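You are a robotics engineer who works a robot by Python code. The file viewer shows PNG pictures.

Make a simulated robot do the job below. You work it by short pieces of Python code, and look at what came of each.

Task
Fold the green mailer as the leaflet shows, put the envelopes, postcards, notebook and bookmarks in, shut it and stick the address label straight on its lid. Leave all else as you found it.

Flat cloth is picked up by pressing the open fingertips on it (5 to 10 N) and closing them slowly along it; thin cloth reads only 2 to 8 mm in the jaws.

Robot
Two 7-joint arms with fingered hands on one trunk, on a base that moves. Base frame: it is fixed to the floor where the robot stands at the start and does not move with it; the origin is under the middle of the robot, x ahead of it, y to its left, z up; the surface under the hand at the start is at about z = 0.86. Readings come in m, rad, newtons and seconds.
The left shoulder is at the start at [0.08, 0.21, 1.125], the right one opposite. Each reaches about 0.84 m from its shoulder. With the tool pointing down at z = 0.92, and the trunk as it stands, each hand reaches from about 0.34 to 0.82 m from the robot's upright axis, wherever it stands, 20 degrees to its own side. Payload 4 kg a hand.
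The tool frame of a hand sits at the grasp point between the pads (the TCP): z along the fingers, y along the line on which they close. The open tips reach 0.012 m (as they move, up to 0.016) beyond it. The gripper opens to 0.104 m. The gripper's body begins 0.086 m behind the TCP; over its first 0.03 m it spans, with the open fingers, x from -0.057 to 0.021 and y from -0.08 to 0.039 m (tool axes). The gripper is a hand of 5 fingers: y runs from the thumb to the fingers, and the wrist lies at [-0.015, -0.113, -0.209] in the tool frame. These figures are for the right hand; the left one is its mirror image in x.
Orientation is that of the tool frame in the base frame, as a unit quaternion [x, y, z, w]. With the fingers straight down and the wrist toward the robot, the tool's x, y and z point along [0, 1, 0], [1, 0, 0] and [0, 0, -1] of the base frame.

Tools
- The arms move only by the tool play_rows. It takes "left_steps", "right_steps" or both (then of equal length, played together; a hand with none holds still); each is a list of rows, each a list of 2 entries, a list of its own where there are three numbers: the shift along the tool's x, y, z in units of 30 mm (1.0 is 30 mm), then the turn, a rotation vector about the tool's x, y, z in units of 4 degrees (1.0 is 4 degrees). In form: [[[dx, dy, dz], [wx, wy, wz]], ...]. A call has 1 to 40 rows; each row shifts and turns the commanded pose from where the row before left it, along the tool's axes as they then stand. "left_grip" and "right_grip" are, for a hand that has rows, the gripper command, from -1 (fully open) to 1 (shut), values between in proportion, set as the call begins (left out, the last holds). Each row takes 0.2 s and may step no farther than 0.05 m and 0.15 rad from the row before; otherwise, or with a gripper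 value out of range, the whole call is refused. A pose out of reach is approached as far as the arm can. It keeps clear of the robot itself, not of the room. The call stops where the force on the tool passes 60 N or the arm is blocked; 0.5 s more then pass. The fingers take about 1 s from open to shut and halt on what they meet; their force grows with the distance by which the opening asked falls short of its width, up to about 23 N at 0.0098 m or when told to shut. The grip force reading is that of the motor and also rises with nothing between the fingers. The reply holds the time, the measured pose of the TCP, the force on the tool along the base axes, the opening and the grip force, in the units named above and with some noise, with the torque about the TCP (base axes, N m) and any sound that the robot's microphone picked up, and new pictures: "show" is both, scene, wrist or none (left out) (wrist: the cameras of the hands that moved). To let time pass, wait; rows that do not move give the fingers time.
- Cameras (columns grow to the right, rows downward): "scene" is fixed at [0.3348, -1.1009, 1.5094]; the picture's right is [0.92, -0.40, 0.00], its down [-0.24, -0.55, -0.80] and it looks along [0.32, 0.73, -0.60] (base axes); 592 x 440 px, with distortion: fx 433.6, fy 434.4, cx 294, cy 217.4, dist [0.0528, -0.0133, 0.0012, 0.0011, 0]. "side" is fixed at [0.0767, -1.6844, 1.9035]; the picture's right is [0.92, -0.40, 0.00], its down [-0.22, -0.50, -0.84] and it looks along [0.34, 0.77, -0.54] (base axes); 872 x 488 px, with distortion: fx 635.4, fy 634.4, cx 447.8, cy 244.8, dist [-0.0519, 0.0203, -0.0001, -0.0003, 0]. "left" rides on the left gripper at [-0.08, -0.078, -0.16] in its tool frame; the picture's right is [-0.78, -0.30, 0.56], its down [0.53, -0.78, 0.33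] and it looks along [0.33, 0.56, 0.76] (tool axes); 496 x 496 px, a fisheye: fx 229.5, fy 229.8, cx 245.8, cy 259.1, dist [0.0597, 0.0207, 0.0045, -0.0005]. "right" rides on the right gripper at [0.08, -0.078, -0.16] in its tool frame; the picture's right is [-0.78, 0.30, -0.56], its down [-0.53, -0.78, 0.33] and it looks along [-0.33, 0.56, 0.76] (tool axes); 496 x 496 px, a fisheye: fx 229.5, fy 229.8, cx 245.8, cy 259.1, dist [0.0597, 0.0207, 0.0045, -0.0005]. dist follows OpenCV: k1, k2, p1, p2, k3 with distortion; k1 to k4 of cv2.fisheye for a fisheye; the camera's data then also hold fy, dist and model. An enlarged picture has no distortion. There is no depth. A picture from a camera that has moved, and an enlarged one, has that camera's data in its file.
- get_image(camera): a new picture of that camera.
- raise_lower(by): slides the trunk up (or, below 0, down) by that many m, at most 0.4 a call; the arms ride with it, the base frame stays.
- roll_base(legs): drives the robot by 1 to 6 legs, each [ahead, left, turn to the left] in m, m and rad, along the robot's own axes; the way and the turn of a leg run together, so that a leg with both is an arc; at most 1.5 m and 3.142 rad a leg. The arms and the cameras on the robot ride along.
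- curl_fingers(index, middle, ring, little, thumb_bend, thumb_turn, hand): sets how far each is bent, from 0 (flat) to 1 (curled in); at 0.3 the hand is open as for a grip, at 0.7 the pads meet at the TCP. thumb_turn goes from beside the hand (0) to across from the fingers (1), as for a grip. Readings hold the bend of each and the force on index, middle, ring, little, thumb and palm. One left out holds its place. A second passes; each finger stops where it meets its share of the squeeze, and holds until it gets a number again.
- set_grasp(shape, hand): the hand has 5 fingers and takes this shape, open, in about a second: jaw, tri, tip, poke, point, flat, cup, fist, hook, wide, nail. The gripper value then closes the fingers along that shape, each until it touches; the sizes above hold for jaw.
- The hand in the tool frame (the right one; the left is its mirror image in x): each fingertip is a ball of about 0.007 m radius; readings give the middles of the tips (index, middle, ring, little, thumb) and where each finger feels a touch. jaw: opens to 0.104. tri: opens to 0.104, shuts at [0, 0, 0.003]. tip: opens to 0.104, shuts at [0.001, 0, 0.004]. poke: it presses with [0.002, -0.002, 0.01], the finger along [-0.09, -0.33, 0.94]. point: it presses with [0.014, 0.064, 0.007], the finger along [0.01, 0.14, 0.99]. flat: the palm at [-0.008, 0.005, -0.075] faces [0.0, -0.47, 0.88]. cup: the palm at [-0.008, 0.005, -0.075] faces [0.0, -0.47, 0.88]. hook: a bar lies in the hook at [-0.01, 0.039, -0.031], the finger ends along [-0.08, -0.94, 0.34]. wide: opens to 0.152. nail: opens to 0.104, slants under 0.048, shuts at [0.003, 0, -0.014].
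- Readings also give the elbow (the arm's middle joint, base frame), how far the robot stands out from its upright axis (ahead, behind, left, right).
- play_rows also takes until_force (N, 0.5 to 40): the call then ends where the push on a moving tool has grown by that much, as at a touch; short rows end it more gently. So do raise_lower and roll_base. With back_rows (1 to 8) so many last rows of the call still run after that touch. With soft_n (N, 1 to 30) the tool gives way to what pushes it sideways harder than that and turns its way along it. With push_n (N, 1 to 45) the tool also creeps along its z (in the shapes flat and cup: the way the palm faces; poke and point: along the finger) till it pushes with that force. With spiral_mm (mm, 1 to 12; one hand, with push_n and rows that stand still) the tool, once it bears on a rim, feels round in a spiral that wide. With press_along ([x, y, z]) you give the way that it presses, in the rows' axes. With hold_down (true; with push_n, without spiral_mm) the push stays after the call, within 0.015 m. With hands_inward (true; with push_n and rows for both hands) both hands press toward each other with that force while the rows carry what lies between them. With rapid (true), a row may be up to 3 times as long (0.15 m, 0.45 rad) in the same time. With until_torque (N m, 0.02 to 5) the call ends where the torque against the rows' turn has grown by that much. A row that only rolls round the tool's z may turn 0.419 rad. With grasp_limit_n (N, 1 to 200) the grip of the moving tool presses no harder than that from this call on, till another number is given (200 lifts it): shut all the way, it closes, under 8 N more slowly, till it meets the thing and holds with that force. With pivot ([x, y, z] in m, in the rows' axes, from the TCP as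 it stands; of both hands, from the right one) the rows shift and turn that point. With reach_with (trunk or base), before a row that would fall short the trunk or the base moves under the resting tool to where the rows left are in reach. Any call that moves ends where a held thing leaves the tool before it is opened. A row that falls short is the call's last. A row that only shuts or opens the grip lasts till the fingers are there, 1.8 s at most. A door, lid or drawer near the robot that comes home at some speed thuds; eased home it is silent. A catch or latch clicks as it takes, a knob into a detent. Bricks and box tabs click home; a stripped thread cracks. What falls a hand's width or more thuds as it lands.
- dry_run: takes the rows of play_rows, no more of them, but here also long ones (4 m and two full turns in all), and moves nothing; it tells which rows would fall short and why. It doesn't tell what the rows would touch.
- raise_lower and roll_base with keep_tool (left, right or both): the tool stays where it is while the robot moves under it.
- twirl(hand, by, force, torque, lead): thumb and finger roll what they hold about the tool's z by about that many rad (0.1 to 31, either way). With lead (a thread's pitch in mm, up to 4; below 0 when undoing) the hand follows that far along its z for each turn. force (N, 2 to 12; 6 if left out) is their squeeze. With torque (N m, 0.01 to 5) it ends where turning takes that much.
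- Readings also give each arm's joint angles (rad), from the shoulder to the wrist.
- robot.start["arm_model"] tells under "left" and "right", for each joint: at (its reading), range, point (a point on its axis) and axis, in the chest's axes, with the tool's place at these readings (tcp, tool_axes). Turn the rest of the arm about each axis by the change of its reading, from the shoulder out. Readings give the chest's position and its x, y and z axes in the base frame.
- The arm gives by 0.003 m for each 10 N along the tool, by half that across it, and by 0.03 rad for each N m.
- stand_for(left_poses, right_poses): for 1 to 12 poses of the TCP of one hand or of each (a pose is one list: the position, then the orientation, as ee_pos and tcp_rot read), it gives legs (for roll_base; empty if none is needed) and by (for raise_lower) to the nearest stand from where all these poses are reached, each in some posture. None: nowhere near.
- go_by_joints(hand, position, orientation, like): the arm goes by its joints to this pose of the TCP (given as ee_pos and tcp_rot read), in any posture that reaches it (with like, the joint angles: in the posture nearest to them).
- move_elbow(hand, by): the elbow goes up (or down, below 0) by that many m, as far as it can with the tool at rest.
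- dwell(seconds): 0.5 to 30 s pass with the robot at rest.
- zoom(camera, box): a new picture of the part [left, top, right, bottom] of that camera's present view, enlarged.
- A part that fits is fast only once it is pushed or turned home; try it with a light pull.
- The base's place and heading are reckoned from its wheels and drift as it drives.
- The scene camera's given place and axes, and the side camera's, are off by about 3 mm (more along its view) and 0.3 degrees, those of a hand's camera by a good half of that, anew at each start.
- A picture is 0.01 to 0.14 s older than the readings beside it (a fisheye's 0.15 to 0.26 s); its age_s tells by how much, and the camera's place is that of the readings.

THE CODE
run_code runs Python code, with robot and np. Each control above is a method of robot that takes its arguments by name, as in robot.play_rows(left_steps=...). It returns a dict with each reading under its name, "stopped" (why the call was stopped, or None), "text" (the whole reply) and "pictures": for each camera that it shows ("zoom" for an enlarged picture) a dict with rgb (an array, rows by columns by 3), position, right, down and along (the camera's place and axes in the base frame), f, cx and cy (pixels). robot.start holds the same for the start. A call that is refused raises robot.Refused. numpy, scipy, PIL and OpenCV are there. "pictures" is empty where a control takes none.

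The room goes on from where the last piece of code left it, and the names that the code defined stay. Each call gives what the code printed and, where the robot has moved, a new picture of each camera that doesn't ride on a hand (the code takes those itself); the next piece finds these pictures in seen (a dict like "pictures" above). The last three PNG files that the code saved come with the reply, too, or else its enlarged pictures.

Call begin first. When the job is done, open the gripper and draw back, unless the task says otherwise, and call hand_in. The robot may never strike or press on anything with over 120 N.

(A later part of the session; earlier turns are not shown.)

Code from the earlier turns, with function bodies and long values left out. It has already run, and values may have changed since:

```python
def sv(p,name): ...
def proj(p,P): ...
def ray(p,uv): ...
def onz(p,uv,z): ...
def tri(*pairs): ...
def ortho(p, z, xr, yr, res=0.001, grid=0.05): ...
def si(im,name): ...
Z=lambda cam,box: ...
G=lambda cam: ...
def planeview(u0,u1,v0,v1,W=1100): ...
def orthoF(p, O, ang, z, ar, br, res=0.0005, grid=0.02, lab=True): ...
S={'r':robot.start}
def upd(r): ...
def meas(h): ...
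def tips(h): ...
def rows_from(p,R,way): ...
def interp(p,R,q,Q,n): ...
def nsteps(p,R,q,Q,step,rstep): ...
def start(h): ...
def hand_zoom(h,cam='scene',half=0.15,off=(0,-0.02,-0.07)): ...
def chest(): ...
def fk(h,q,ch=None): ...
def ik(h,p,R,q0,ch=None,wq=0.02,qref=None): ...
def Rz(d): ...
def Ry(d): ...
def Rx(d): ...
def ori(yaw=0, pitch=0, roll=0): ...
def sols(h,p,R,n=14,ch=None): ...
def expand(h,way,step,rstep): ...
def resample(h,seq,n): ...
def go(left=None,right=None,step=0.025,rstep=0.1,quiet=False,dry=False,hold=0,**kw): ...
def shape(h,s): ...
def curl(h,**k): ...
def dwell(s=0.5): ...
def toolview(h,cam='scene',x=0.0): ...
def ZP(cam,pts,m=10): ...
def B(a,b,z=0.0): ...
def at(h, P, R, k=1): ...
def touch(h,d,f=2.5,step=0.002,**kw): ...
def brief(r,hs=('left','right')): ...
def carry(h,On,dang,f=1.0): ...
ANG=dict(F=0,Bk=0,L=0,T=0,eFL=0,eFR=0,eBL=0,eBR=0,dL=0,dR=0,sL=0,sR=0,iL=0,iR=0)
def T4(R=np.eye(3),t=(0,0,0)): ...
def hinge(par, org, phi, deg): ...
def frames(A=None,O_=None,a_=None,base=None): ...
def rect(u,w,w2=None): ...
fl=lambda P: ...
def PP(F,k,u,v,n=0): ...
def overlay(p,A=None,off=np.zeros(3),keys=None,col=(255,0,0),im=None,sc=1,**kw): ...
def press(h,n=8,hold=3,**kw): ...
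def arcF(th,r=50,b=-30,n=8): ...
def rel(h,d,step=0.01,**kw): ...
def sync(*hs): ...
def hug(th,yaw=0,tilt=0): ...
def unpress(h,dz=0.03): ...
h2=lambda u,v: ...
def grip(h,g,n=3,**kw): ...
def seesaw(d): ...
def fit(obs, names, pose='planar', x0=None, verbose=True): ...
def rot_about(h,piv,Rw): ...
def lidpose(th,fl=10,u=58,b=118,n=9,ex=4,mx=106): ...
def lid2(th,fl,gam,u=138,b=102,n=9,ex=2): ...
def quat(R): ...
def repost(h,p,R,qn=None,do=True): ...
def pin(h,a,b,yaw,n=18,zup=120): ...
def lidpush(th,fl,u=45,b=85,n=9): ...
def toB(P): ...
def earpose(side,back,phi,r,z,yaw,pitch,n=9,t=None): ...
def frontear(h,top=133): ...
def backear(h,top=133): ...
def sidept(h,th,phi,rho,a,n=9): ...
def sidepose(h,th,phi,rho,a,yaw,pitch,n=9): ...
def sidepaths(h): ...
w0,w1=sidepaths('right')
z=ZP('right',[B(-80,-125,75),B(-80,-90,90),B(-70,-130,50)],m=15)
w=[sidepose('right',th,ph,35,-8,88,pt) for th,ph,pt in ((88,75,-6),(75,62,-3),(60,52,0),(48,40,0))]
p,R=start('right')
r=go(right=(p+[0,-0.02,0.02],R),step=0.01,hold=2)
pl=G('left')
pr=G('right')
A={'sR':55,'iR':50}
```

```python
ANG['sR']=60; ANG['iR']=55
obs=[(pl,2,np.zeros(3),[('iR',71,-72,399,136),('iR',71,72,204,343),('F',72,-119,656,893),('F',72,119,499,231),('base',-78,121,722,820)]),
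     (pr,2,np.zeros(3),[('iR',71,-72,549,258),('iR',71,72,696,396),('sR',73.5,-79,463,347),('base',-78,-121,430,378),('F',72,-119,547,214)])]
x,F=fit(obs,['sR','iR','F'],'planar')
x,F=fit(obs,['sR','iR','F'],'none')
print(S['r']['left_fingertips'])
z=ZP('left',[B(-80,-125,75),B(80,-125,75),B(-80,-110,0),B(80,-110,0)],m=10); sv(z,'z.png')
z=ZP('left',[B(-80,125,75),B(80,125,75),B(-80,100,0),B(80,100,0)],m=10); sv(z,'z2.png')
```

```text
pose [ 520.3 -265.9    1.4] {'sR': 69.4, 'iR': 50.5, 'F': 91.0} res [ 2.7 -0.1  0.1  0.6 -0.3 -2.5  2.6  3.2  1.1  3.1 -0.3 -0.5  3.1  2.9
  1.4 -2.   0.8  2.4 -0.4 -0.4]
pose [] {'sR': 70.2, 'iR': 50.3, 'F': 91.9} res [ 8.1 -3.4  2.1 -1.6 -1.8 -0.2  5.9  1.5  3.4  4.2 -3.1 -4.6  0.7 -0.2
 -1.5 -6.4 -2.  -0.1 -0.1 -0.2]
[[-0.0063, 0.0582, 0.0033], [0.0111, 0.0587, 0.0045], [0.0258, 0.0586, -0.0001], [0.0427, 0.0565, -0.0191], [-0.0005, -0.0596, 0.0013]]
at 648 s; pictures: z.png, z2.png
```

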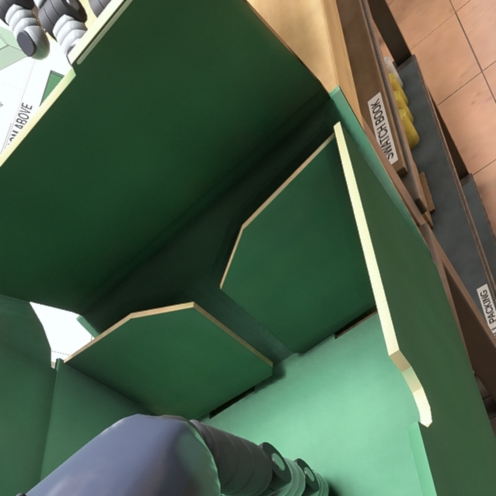

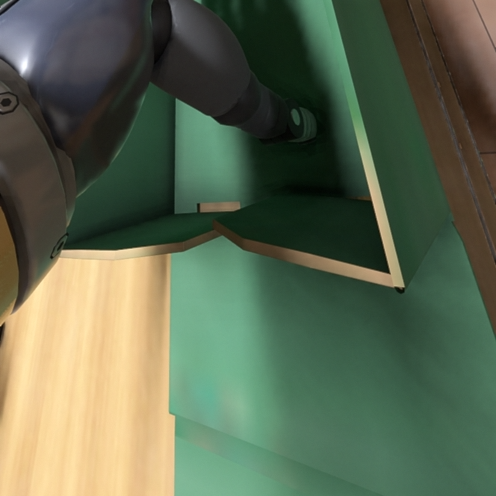

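```python
Ob=np.array([0.5200,-0.2660]); ab=1.3; ANG.update(sR=70,iR=50)
sync('left'); rel('left',[0,0,0.016],step=0.004,hold=1); sync('left')
grip('left',-0.6,n=3)
R=ori(ab-80,2.3)
go(left=(B(-14,42,24),R),step=0.005,until_force=3)
p,R=start('left'); r=go(left=(p+[0,0,-0.02],R),step=0.002,until_force=3)
press('left',15,hold=5,hold_down=True,press_along=(R.T@[0,0,-1]).tolist())
print(np.round([toB(t) for t in tips('left')],0))
pl=G('left'); si(overlay(pl,None,sc=2,keys=['sR','iR','eFR','eBR','F','Bk','dR','eFL','eBL']),'l.png')
```

```text
t=652.6 stopped=
 left p=[0.5057, -0.2441, 0.8795] F=[-0.27, -0.03, 0.06] w=0.0841 ff=[0.1, 0.0, 0.0, 0.0, 0.0, 0.0]
t=654.1 stopped=
 left p=[0.5052, -0.2226, 0.8852] F=[-0.7, -0.3, 0.5] w=0.0824 ff=[0.0, 0.0, 0.0, 0.0, 0.0, 0.0] err=[0.1, 1.7, 1.2] mm 0.3 deg
t=656.1 stopped=stopped in row 7 (left hand): the force on the tool changed by as much as w
 left p=[0.5056, -0.2236, 0.8752] F=[0.2, 0.0, -0.6] w=0.0823 ff=[0.0, 0.0, 0.0, 0.0, 0.0, 0.0]
 stopped in row 7 (left hand): the force on the tool changed by as much as was asked; the commanded pose now lies on the row's line, as far along as the tool got
t=657.6 stopped=
 left p=[0.5055, -0.2238, 0.8747] F=[0.59, -2.03, 13.38] w=0.0846 ff=[0.0, 0.3, 0.0, 0.1, 13.8, 0.1] touch=[None, None, None, None, [-0.0031, -0.0568, 0.0099]]
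 left_still pressing with: 15
[[-10.  -5.  11.]
 [  7.  -4.  11.]
 [ 21.  -0.  16.]
 [ 38.   1.  31.]
 [-22.  92.  11.]]
at 658 s; pictures: scene, side, l.png
```

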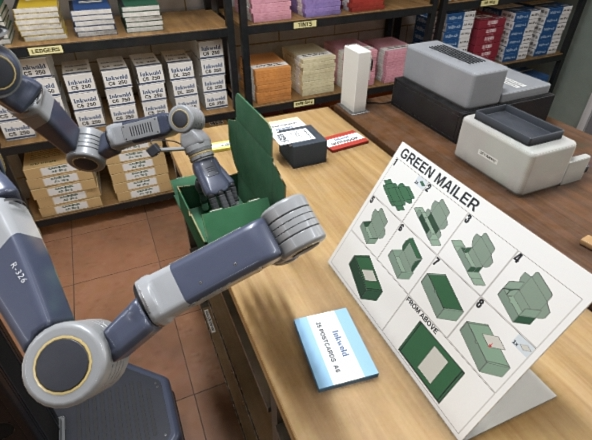

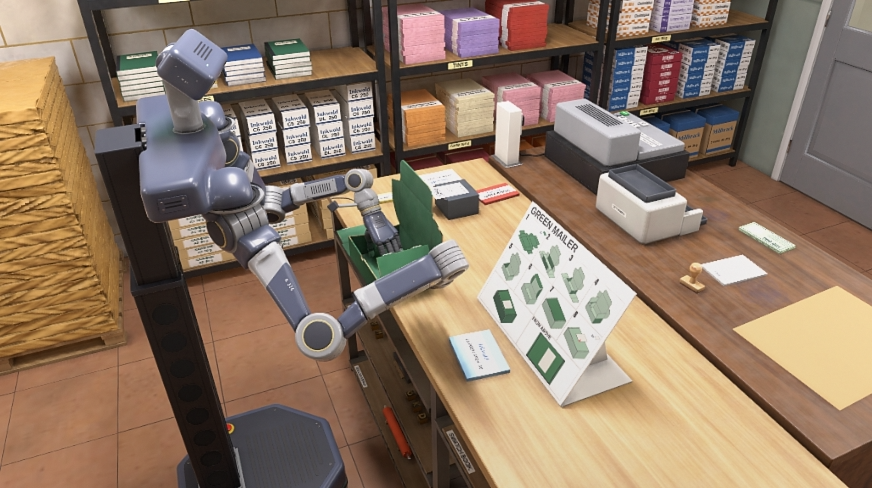

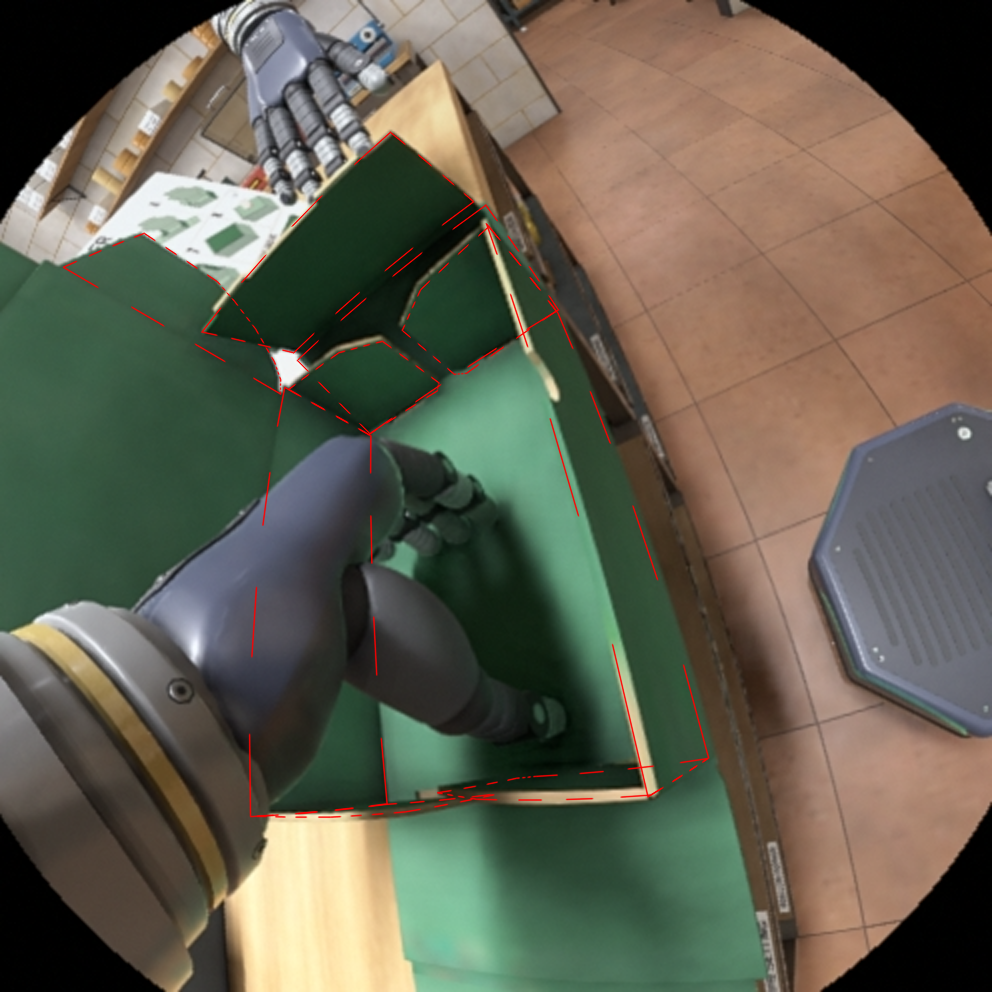

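```python
sync('left'); R=ori(ab-80,0.6)
go(left=(B(-14,40,20),R),step=0.004,quiet=True)
p,R=start('left'); r=go(left=(p+[0,0,-0.012],R),step=0.002,until_force=3,quiet=True)
press('left',16,hold=5,hold_down=True,press_along=(R.T@[0,0,-1]).tolist())
print(np.round([toB(t) for t in tips('left')],0))
p,R=start('right'); go(right=(p+[0,-0.02,0.05],R),quiet=True)
shape('right','jaw'); print(S['r']['right_fingertips'],S['r']['right_width'])
def jawtip(sep): return np.array([0,sep/2000,0.004])
def rollpose(h,th,phi,rho,a0,zt=None,pitch=None,sep=None,n=8.5,bt=131.5):
    # returns pose, tip separation (mm). fingers on the inner panel, thumb outside the outer wall
    s=1 if h=='left' else -1
    P=sidept(h,th,phi,rho,a0,n); q=toB(P)
    if zt is not None:
        d=np.array([abs(bt*s-q[1]),q[2]-zt]); sep=np.linalg.norm(d); pitch=np.degrees(np.arctan2(d[1],d[0]))
    R=ori(ab-s*90,pitch)
    return at(h,P,R,jawtip(sep)),sep,pitch
for a in [(90,90,45,-14,48),(90,105,45,-14,46),(90,120,45,-14,43),(90,135,45,-14,40),(90,150,45,-14,36),(90,165,45,-14,33),(90,180,45,-14,30)]:
    ps,sep,pt=rollpose('right',*a); print(a,np.round(toB(ps[0])),round(sep,1),round(pt,1))
```

```text
t=659.4 stopped=stopped in row 2 (left hand): the force on the tool changed by as much as w
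 left p=[0.5038, -0.2248, 0.8741] F=[1.1, -0.2, 1.8] w=0.0859 ff=[0.1, 0.1, 0.0, 0.0, 2.4, 0.0] touch=[None, None, None, None, [-0.0029, -0.0547, 0.0111]]
 stopped in row 2 (left hand): the force on the tool changed by as much as was asked; the commanded pose now lies on the row's line, as far along as the tool got
t=660.9 stopped=
 left p=[0.5069, -0.225, 0.8736] F=[1.11, -1.77, 13.72] w=0.0843 ff=[0.0, 1.2, 0.1, 0.0, 14.0, 0.1] touch=[None, [0.009, 0.0504, 0.012], None, None, [-0.0049, -0.056, 0.0103]]
 left_still pressing with: 16
[[ -9.  -6.  10.]
 [  8.  -5.  10.]
 [ 23.  -2.  15.]
 [ 39.  -0.  29.]
 [-20.  91.  10.]]
[[0.0061, 0.0602, 0.0027], [-0.0104, 0.0633, 0.0034], [-0.0284, 0.0642, -0.0008], [-0.0442, 0.0578, -0.02], [0.0102, -0.0523, 0.0046]] 0.0997
(90, 90, 45, -14, 48) [ -14. -104.   71.] 71.0 33.5
(90, 105, 45, -14, 46) [ -14. -103.   64.] 66.9 25.4
(90, 120, 45, -14, 43) [ -14. -104.   56.] 61.5 18.4
(90, 135, 45, -14, 40) [ -14. -106.   49.] 54.5 11.6
(90, 150, 45, -14, 36) [ -14. -109.   43.] 46.0 6.6
(90, 165, 45, -14, 33) [ -14. -114.   38.] 35.8 1.6
(90, 180, 45, -14, 30) [ -14. -119.   34.] 24.5 -1.2
at 663 s; pictures: scene, side
```

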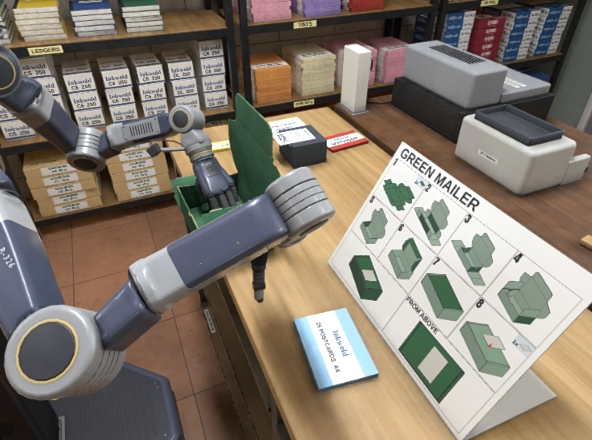

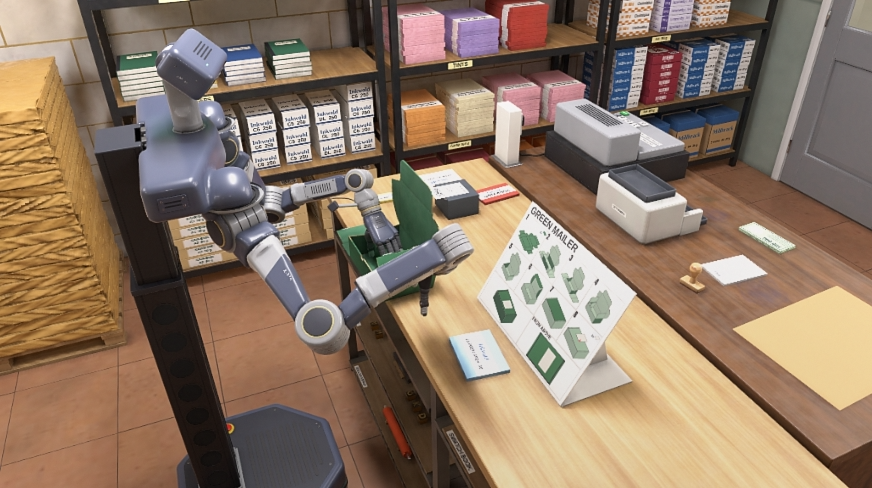

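```python
gsep=lambda sep: float(np.clip(1-2*(sep-14)/104,-1,1))
grip('right',gsep(71),n=4); print(S['r']['right_fingertips'])
h='right'
wa=[rollpose(h,70,50,42,-14,pitch=42,sep=71,n=45)[0],rollpose(h,70,50,42,-14,pitch=42,sep=71,n=16)[0]]
wb=[rollpose(h,*a,-14,pitch=pt,sep=71)[0] for a,pt in (((80,50,43),43),((90,52,44),44),((90,70,45),39),((90,90,45),33.5))]
for p,R in wa+wb: print(np.round(toB(p)), np.round(toB(p+R@[0,-0.0355,0.004])))
go(right=wa+wb+[rollpose(h,90,180,45,-14,30)[0]],dry=True)
```

```text
t=665.7 stopped=
 right p=[0.5017, -0.5953, 1.0062] F=[0.01, -0.16, -0.18] w=0.0564 ff=[0.0, 0.0, 0.0, 0.0, 0.0, 0.1] err=[1.3, 0.5, -0.1] mm 0.5 deg
 left_still pressing with: 16
[[0.0059, 0.0347, 0.0044], [-0.0109, 0.0351, 0.0041], [-0.0265, 0.0363, 0.0006], [-0.042, 0.0377, -0.0117], [0.0, -0.0357, 0.0024]]
[ -14. -193.  114.] [ -14. -217.   87.]
[ -14. -168.  100.] [ -14. -192.   73.]
[ -14. -140.   96.] [ -14. -164.   69.]
[ -14. -118.   92.] [ -14. -140.   64.]
[ -14. -109.   84.] [ -14. -134.   58.]
[ -14. -104.   71.] [ -14. -132.   48.]
every row is in reach
right fingertips at the last pose, as now bent (base frame): [[0.501, -0.35, 0.889], [0.518, -0.349, 0.889], [0.534, -0.348, 0.893], [0.549, -0.345, 0.905], [0.509, -0.421, 0.892]]
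at 666 s; pictures: scene, side
```

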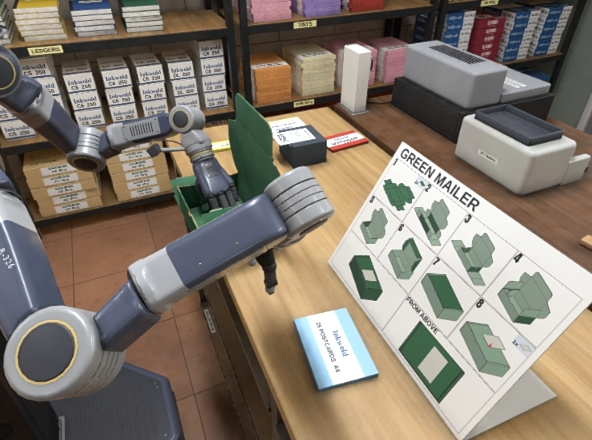

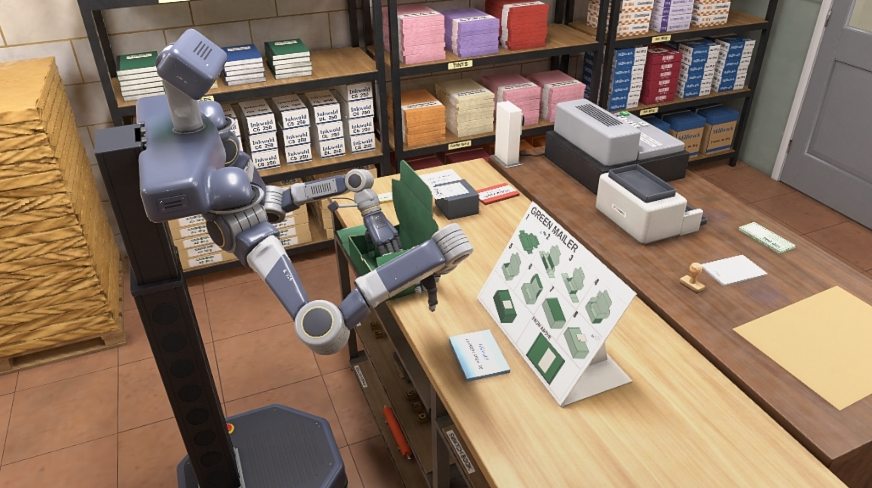

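```python
go(right=wa,step=0.015,quiet=True)
r=go(right=wb,step=0.004,rstep=0.05,until_force=7,hold=2)
def look(A,keys=('sR','iR','eFR','eBR','F','Bk','sL','iL')):
    pl=G('left'); pr=G('right')
    si(overlay(pl,A,sc=2,keys=keys),'l.png'); si(overlay(pr,A,sc=2,keys=keys),'r.png'); return pl,pr
pl,pr=look({'sR':90,'iR':90})
print(np.round([toB(t) for t in tips('right')],0))
```

```text
t=673.4 stopped=
 right p=[0.5073, -0.3707, 0.9319] F=[0.37, -1.06, 1.7] w=0.0563 ff=[0.0, 1.5, 0.0, 0.1, 0.1, 0.0] err=[-1.1, -0.3, 0.9] mm 0.7 deg touch=[None, [-0.0107, 0.0346, 0.0129], None, None, None]
 left_still pressing with: 16
[[ -21.  -73.   88.]
 [  -4.  -73.   89.]
 [  11.  -74.   92.]
 [  27.  -79.  102.]
 [ -15. -133.   50.]]
at 673 s; pictures: scene, side, l.png, r.png
```

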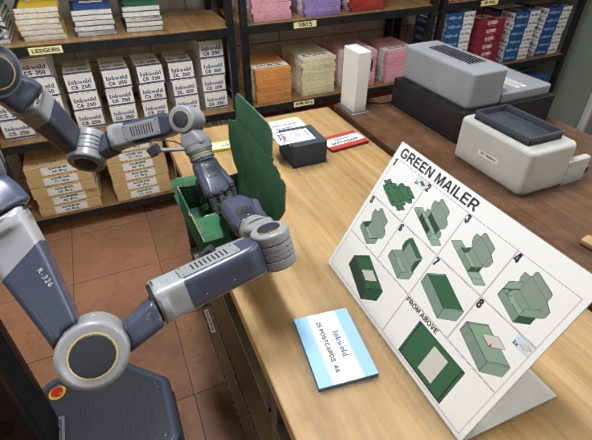

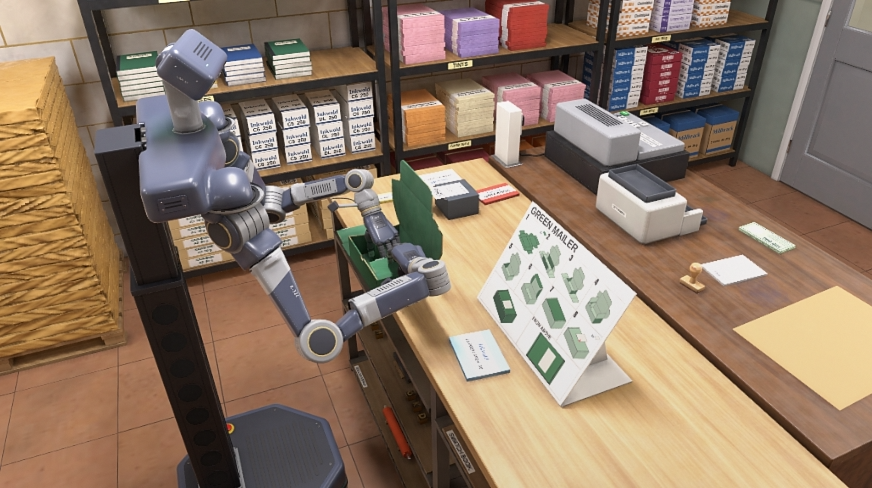

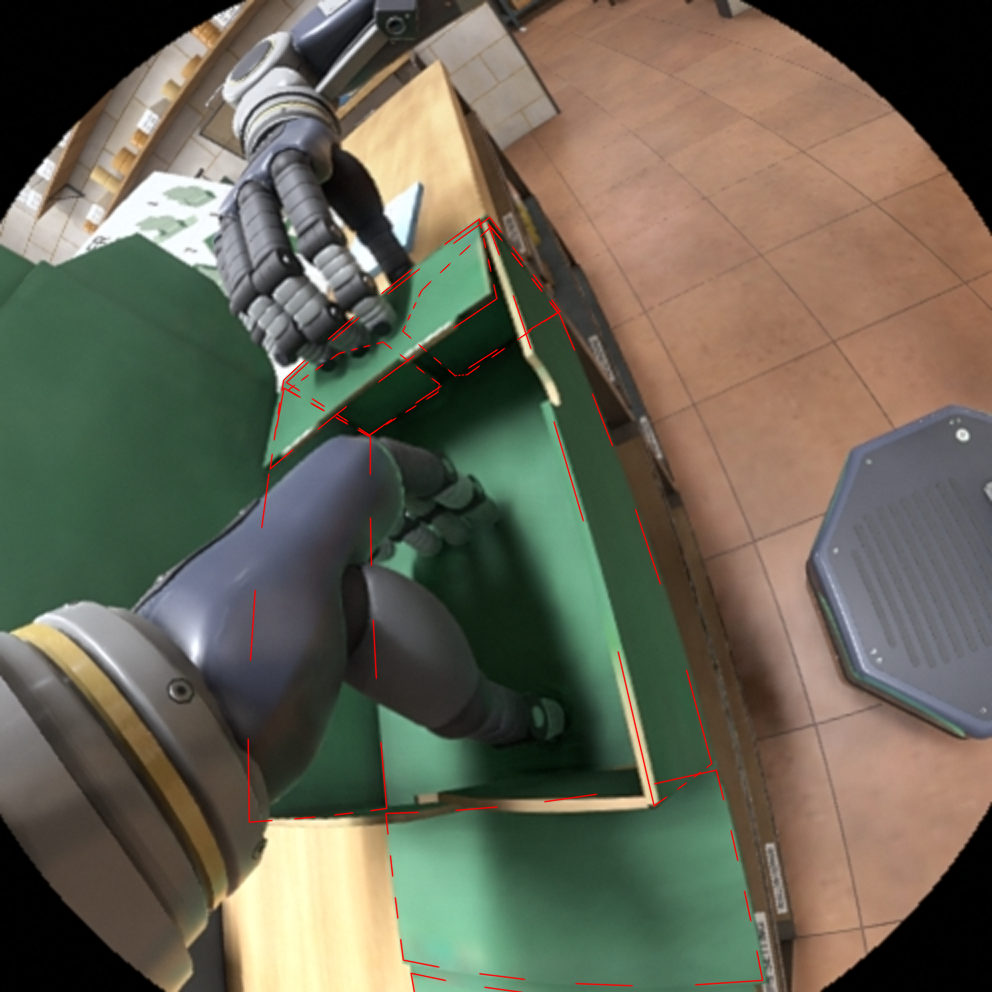

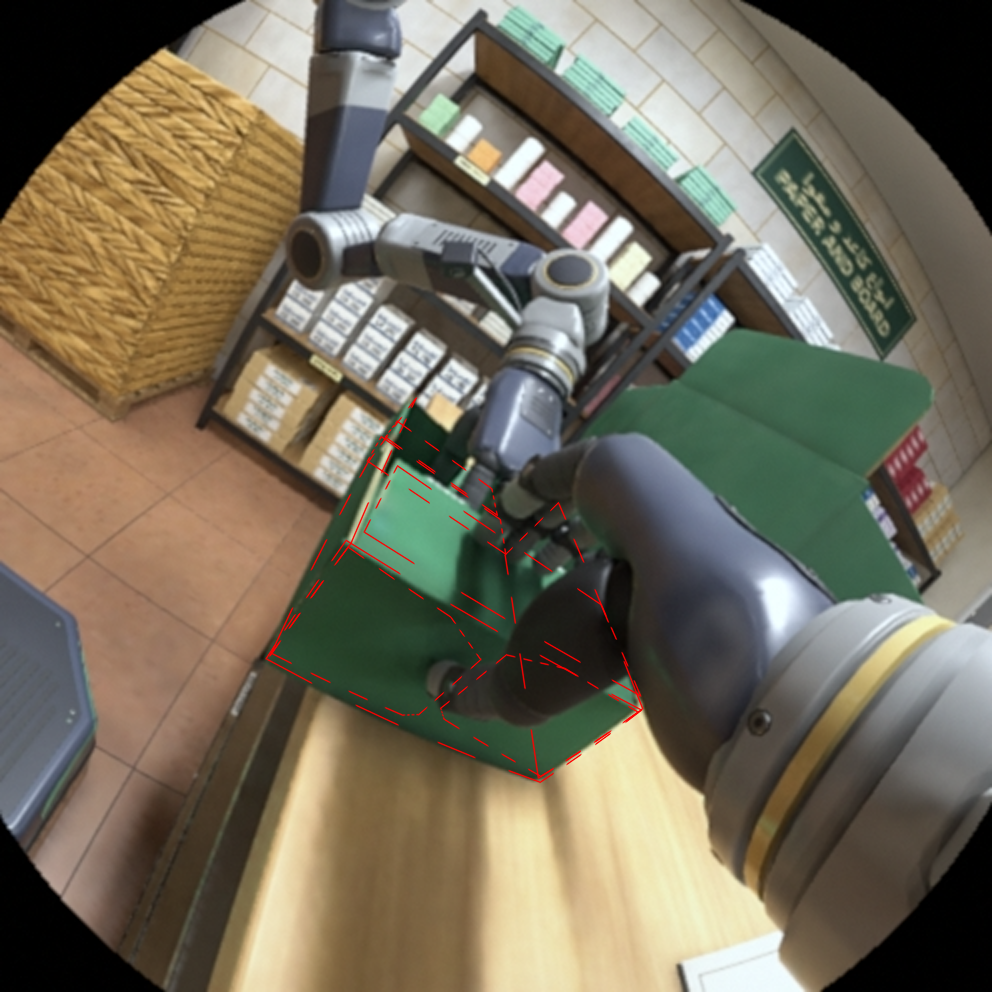

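```python
def rollstep(h,phi,rho,zt,a0=-14,f=7,**kw):
    ps,sep,pt=rollpose(h,90,phi,rho,a0,zt,**kw)
    p,R=start(h); mid=interp(p,R,ps[0],ps[1],2)[0]
    r=go(**{h:mid},step=0.002,rstep=0.03,until_force=f,quiet=True)
    if r['stopped']: return r
    r=go(**{h:ps,h+'_grip':gsep(sep)},step=0.002,rstep=0.03,until_force=f,hold=1)
    print('phi',phi,'sep',round(sep,1),np.round([toB(t) for t in tips(h)[[1,4]]],0).tolist()); return r
for a in ((105,45,46),(120,45,43),(135,45,40)):
    r=rollstep('right',*a)
    if r['stopped']: break
pl,pr=look({'sR':90,'iR':135})
z=ZP('left',[B(-80,-125,75),B(80,-125,75),B(-80,-60,0),B(80,-60,0)],m=10); sv(z,'z.png')
```

```text
t=675.2 stopped=
 right p=[0.5084, -0.3678, 0.9257] F=[-1.7, 0.5, 3.0] w=0.0535 ff=[0.4, 2.2, 0.0, 0.1, 0.1, 0.1] err=[0.1, 1.5, 1.7] mm 0.6 deg touch=[[0.0063, 0.0303, 0.0089], [-0.0117, 0.0332, 0.0122], None, None, None]
 left_still pressing with: 16
phi 105 sep 66.9 [[-3.0, -69.0, 77.0], [-14.0, -132.0, 48.0]]
t=677.6 stopped=
 right p=[0.5074, -0.3688, 0.9175] F=[-0.6, -1.3, 1.5] w=0.0447 ff=[0.6, 1.0, 0.3, 0.0, 1.6, 0.0] err=[-1.0, 1.0, 1.0] mm 0.4 deg touch=[[0.0055, 0.0253, 0.0083], [-0.0133, 0.027, 0.011], None, None, [0.0, -0.0241, 0.005]]
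 left_still pressing with: 16
phi 120 sep 61.5 [[-4.0, -74.0, 63.0], [-15.0, -131.0, 46.0]]
t=678.9 stopped=stopped in row 2 (right hand): the held thing left the tool; the commanded 
 right p=[0.5066, -0.3701, 0.9151] F=[-0.7, 0.0, 1.9] w=0.0483 ff=[0.7, 0.6, 0.1, 0.0, 0.1, 0.1] touch=[[0.0054, 0.0269, 0.0081], [-0.0137, 0.029, 0.0107], None, None, None]
 left_still pressing with: 16
 stopped in row 2 (right hand): the held thing left the tool; the commanded pose is now the measured one
at 679 s; pictures: scene, side, l.png, r.png, z.png
```

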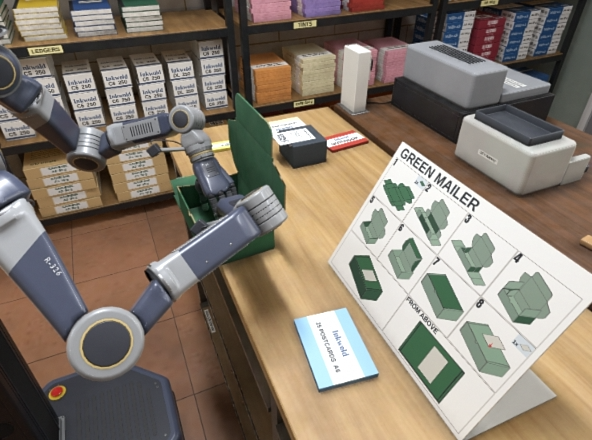

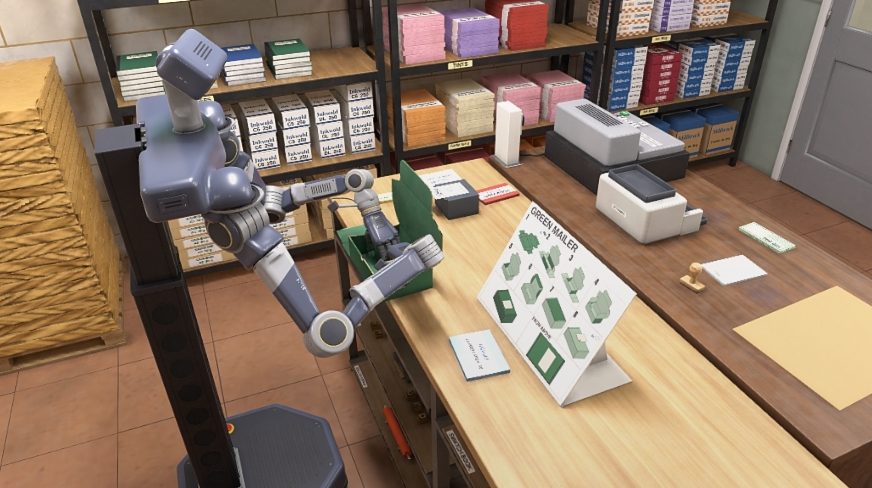

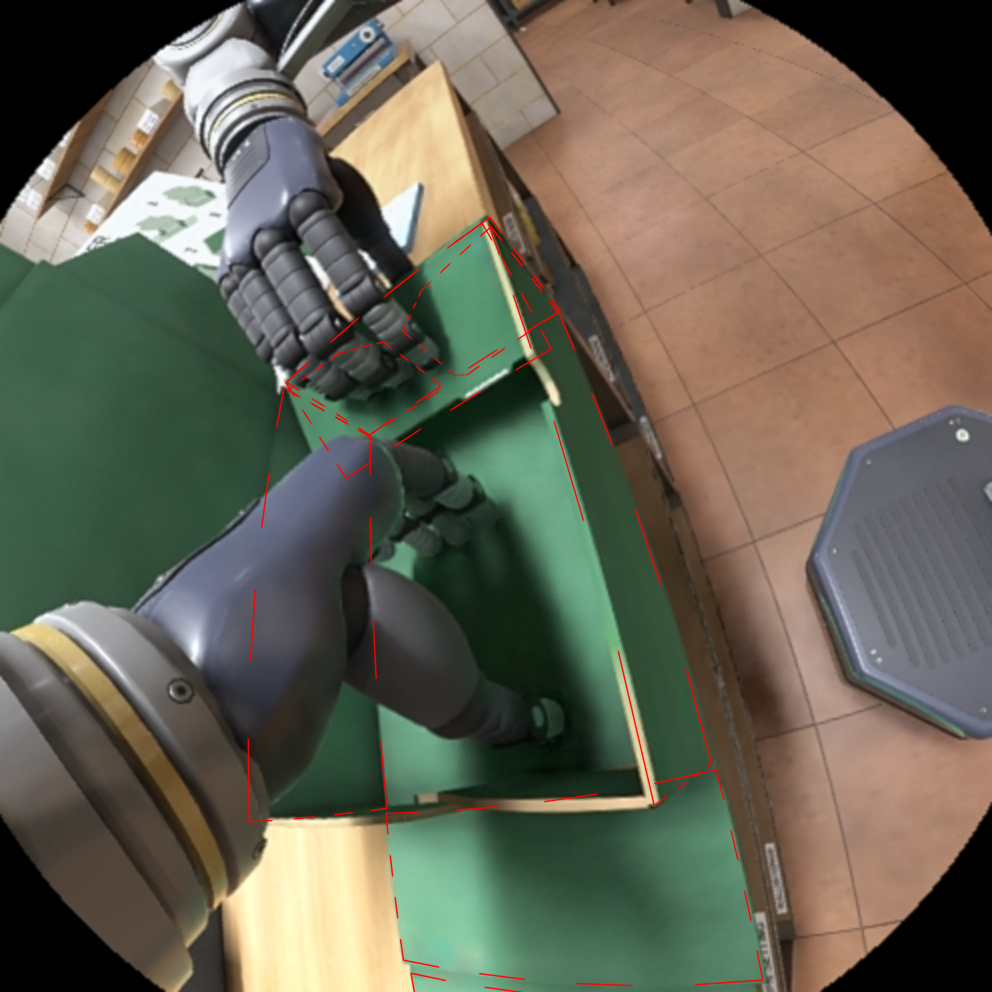

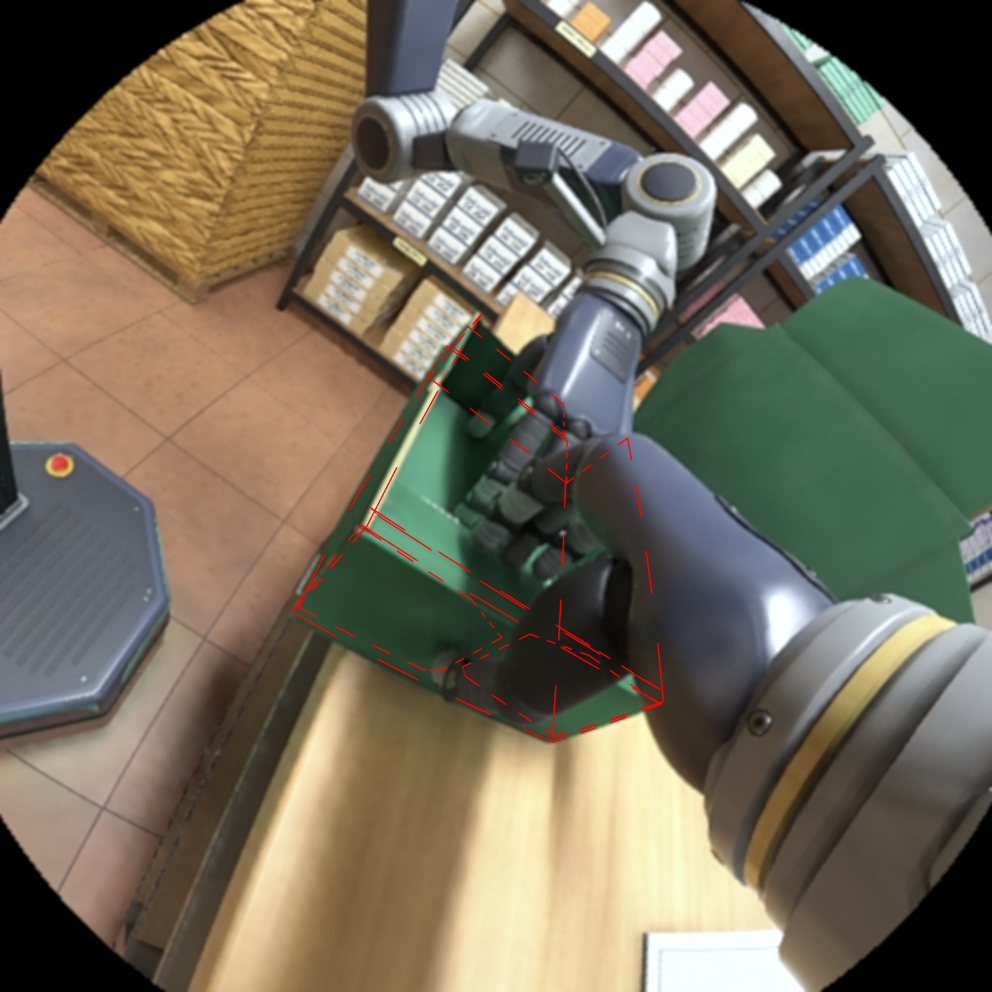

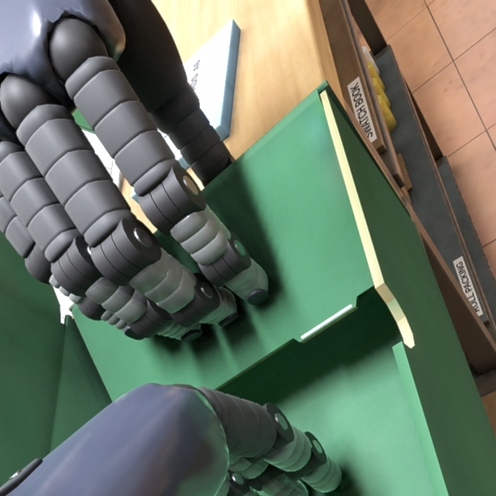

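```python
def go2(tries=4,**kw):
    for i in range(tries):
        r=go(**kw)
        if not (r['stopped'] and 'held thing' in r['stopped']): break
    return r
def rollstep(h,phi,rho,zt,a0=-14,f=7,**kw):
    ps,sep,pt=rollpose(h,90,phi,rho,a0,zt,**kw)
    r=go2(**{h:ps,h+'_grip':gsep(sep)},step=0.003,rstep=0.04,until_force=f,hold=2)
    print('phi',phi,'sep',round(sep,1),np.round([toB(t) for t in tips(h)[[1,4]]],0).tolist()); return r
for a in ((135,45,40),(147,45,37),(160,45,34)):
    r=rollstep('right',*a)
    if r['stopped']: break
pl,pr=look({'sR':90,'iR':160})
z=ZP('left',[B(-80,-125,75),B(80,-125,75),B(-80,-60,0),B(80,-60,0)],m=10); sv(z,'z.png')
```

```text
t=680.4 stopped=
 right p=[0.5094, -0.3717, 0.9085] F=[-0.89, -0.8, 2.51] w=0.0385 ff=[1.2, 0.3, 0.2, 0.0, 2.4, 0.0] err=[1.0, 0.2, -0.9] mm 0.2 deg touch=[[0.0065, 0.0216, 0.0076], [-0.011, 0.0213, 0.0078], None, None, [0.0002, -0.0198, 0.0041]]
 left_still pressing with: 16
phi 135 sep 54.5 [[-2.0, -78.0, 51.0], [-14.0, -129.0, 40.0]]
t=681.9 stopped=
 right p=[0.5076, -0.3735, 0.9045] F=[-0.15, -1.39, 3.5] w=0.0353 ff=[0.9, 0.4, 0.7, 0.0, 0.7, 0.0] err=[-0.9, 1.1, 0.5] mm 0.1 deg touch=[[0.0063, 0.0192, 0.0076], [-0.0115, 0.0188, 0.0069], [-0.0269, 0.0171, 0.0022], None, [0.0006, -0.0165, 0.0031]]
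 left_still pressing with: 16
phi 147 sep 47.8 [[-4.0, -82.0, 45.0], [-15.0, -131.0, 40.0]]
t=683.4 stopped=
 right p=[0.5097, -0.3776, 0.8989] F=[-0.07, -2.45, 4.15] w=0.0282 ff=[1.5, 0.2, 0.1, 0.0, 1.6, 0.0] err=[1.2, 0.8, -0.2] mm 0.2 deg touch=[[0.0054, 0.0138, 0.0049], None, None, None, [0.0, -0.0116, 0.0024]]
 left_still pressing with: 16
phi 160 sep 39.4 [[-2.0, -90.0, 37.0], [-13.0, -129.0, 36.0]]
at 683 s; pictures: scene, side, l.png, r.png, z.png
```

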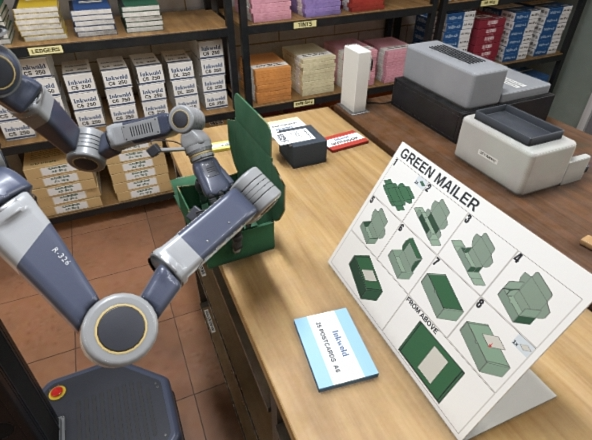

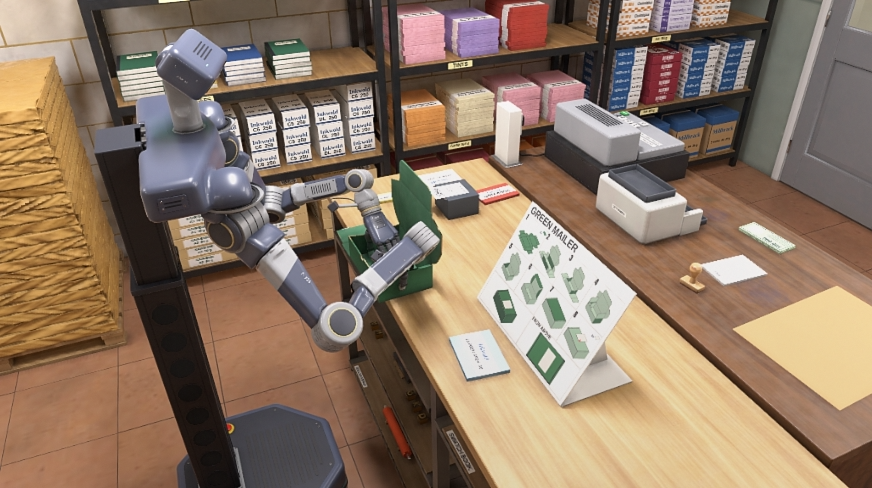

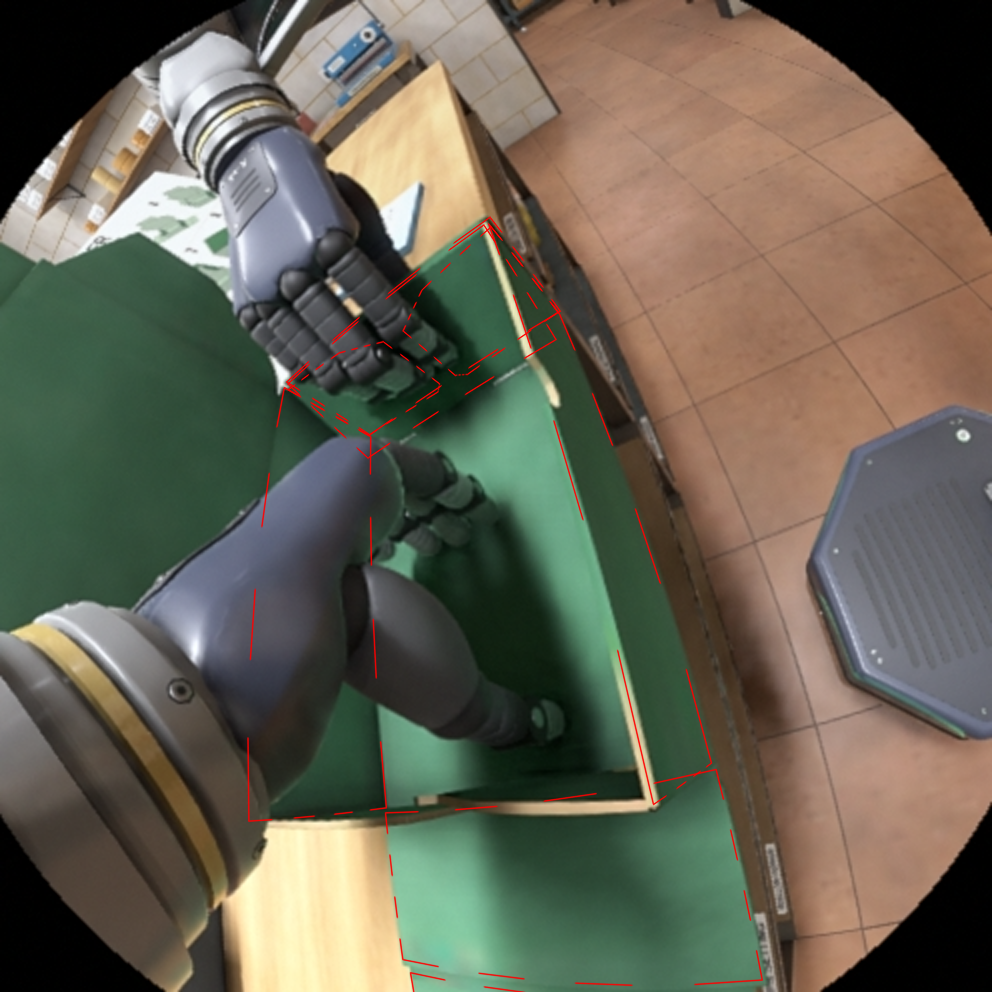

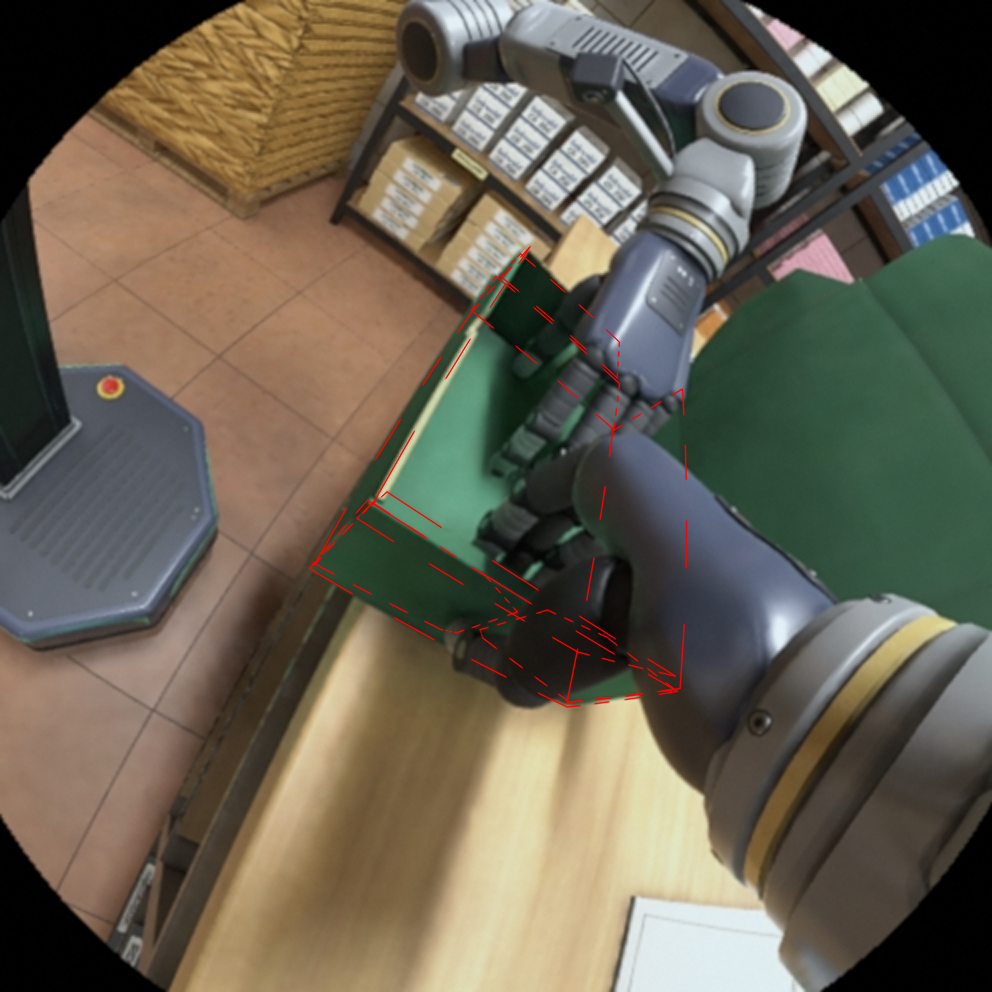

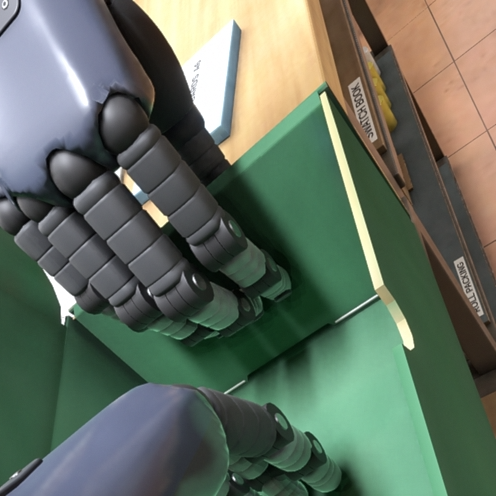

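```python
for a in ((170,43,34),(180,43,32)):
    r=rollstep('right',*a)
    if r['stopped']: break
print(r['text'][-600:])
pl,pr=look({'sR':90,'iR':180})
z=ZP('left',[B(-80,-125,75),B(80,-125,75),B(-80,-60,0),B(80,-60,0)],m=10); sv(z,'z.png')
```

```text
t=684.7 stopped=
 right p=[0.5099, -0.3802, 0.8998] F=[0.19, 2.82, 3.97] w=0.0212 ff=[6.6, 2.7, 1.5, 0.1, 7.7, 0.0] err=[1.3, 1.7, 1.7] mm 0.4 deg touch=[[0.0057, 0.0125, 0.0059], [-0.0117, 0.0124, 0.0048], [-0.0269, 0.0126, 0.0029], None, [0.0, -0.0095, 0.0019]]
 left_still pressing with: 16
phi 170 sep 31.8 [[-2.0, -95.0, 37.0], [-13.0, -129.0, 38.0]]
t=685.9 stopped=
 right p=[0.5103, -0.3822, 0.8978] F=[0.71, 4.69, 6.85] w=0.0197 ff=[14.1, 7.0, 3.1, 0.0, 17.9, 0.0] err=[1.6, 3.3, 2.1] mm 0.6 deg touch=[[0.0064, 0.0139, 0.0056], [-0.0119, 0.0135, 0.0063], [-0.0282, 0.0125, 0.0015], None, [0.0008, -0.009, 0.0014]]
 left_still pressing with: 16
phi 180 sep 24.5 [[-2.0, -98.0, 35.0], [-13.0, -129.0, 35.0]]
 [-0.0418, 0.0152, -0.0118], [0.0004, -0.0126, 0.003]]
right_touch: [[0.0064, 0.0139, 0.0056], [-0.0119, 0.0135, 0.0063], [-0.0282, 0.0125, 0.0015], -, [0.0008, -0.009, 0.0014]]
right_joint angles: [0.798, 0.923, -1.288, 1.489, 1.44, -1.428, -1.058]
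right_elbow: [0.2814, -0.651, 1.0452]
right joints allow a turn about the tool's z of: [2.443, -2.269]
trunk travel left (down, up): [-0.607, 0.233]
robot x, y, heading: [0.0484, -0.2639, 0.0]
stands out: [0.525, 0.27, 0.38, 0.469]
chest position: [0.052, -0.2607, 1.2312]
chest axes: [[1.0, -0.0012, -0.0007], [0.0012, 1.0, 0.0], [0.0007, 0.0, 1.0]]
at 686 s; pictures: scene, side, l.png, r.png, z.png
```

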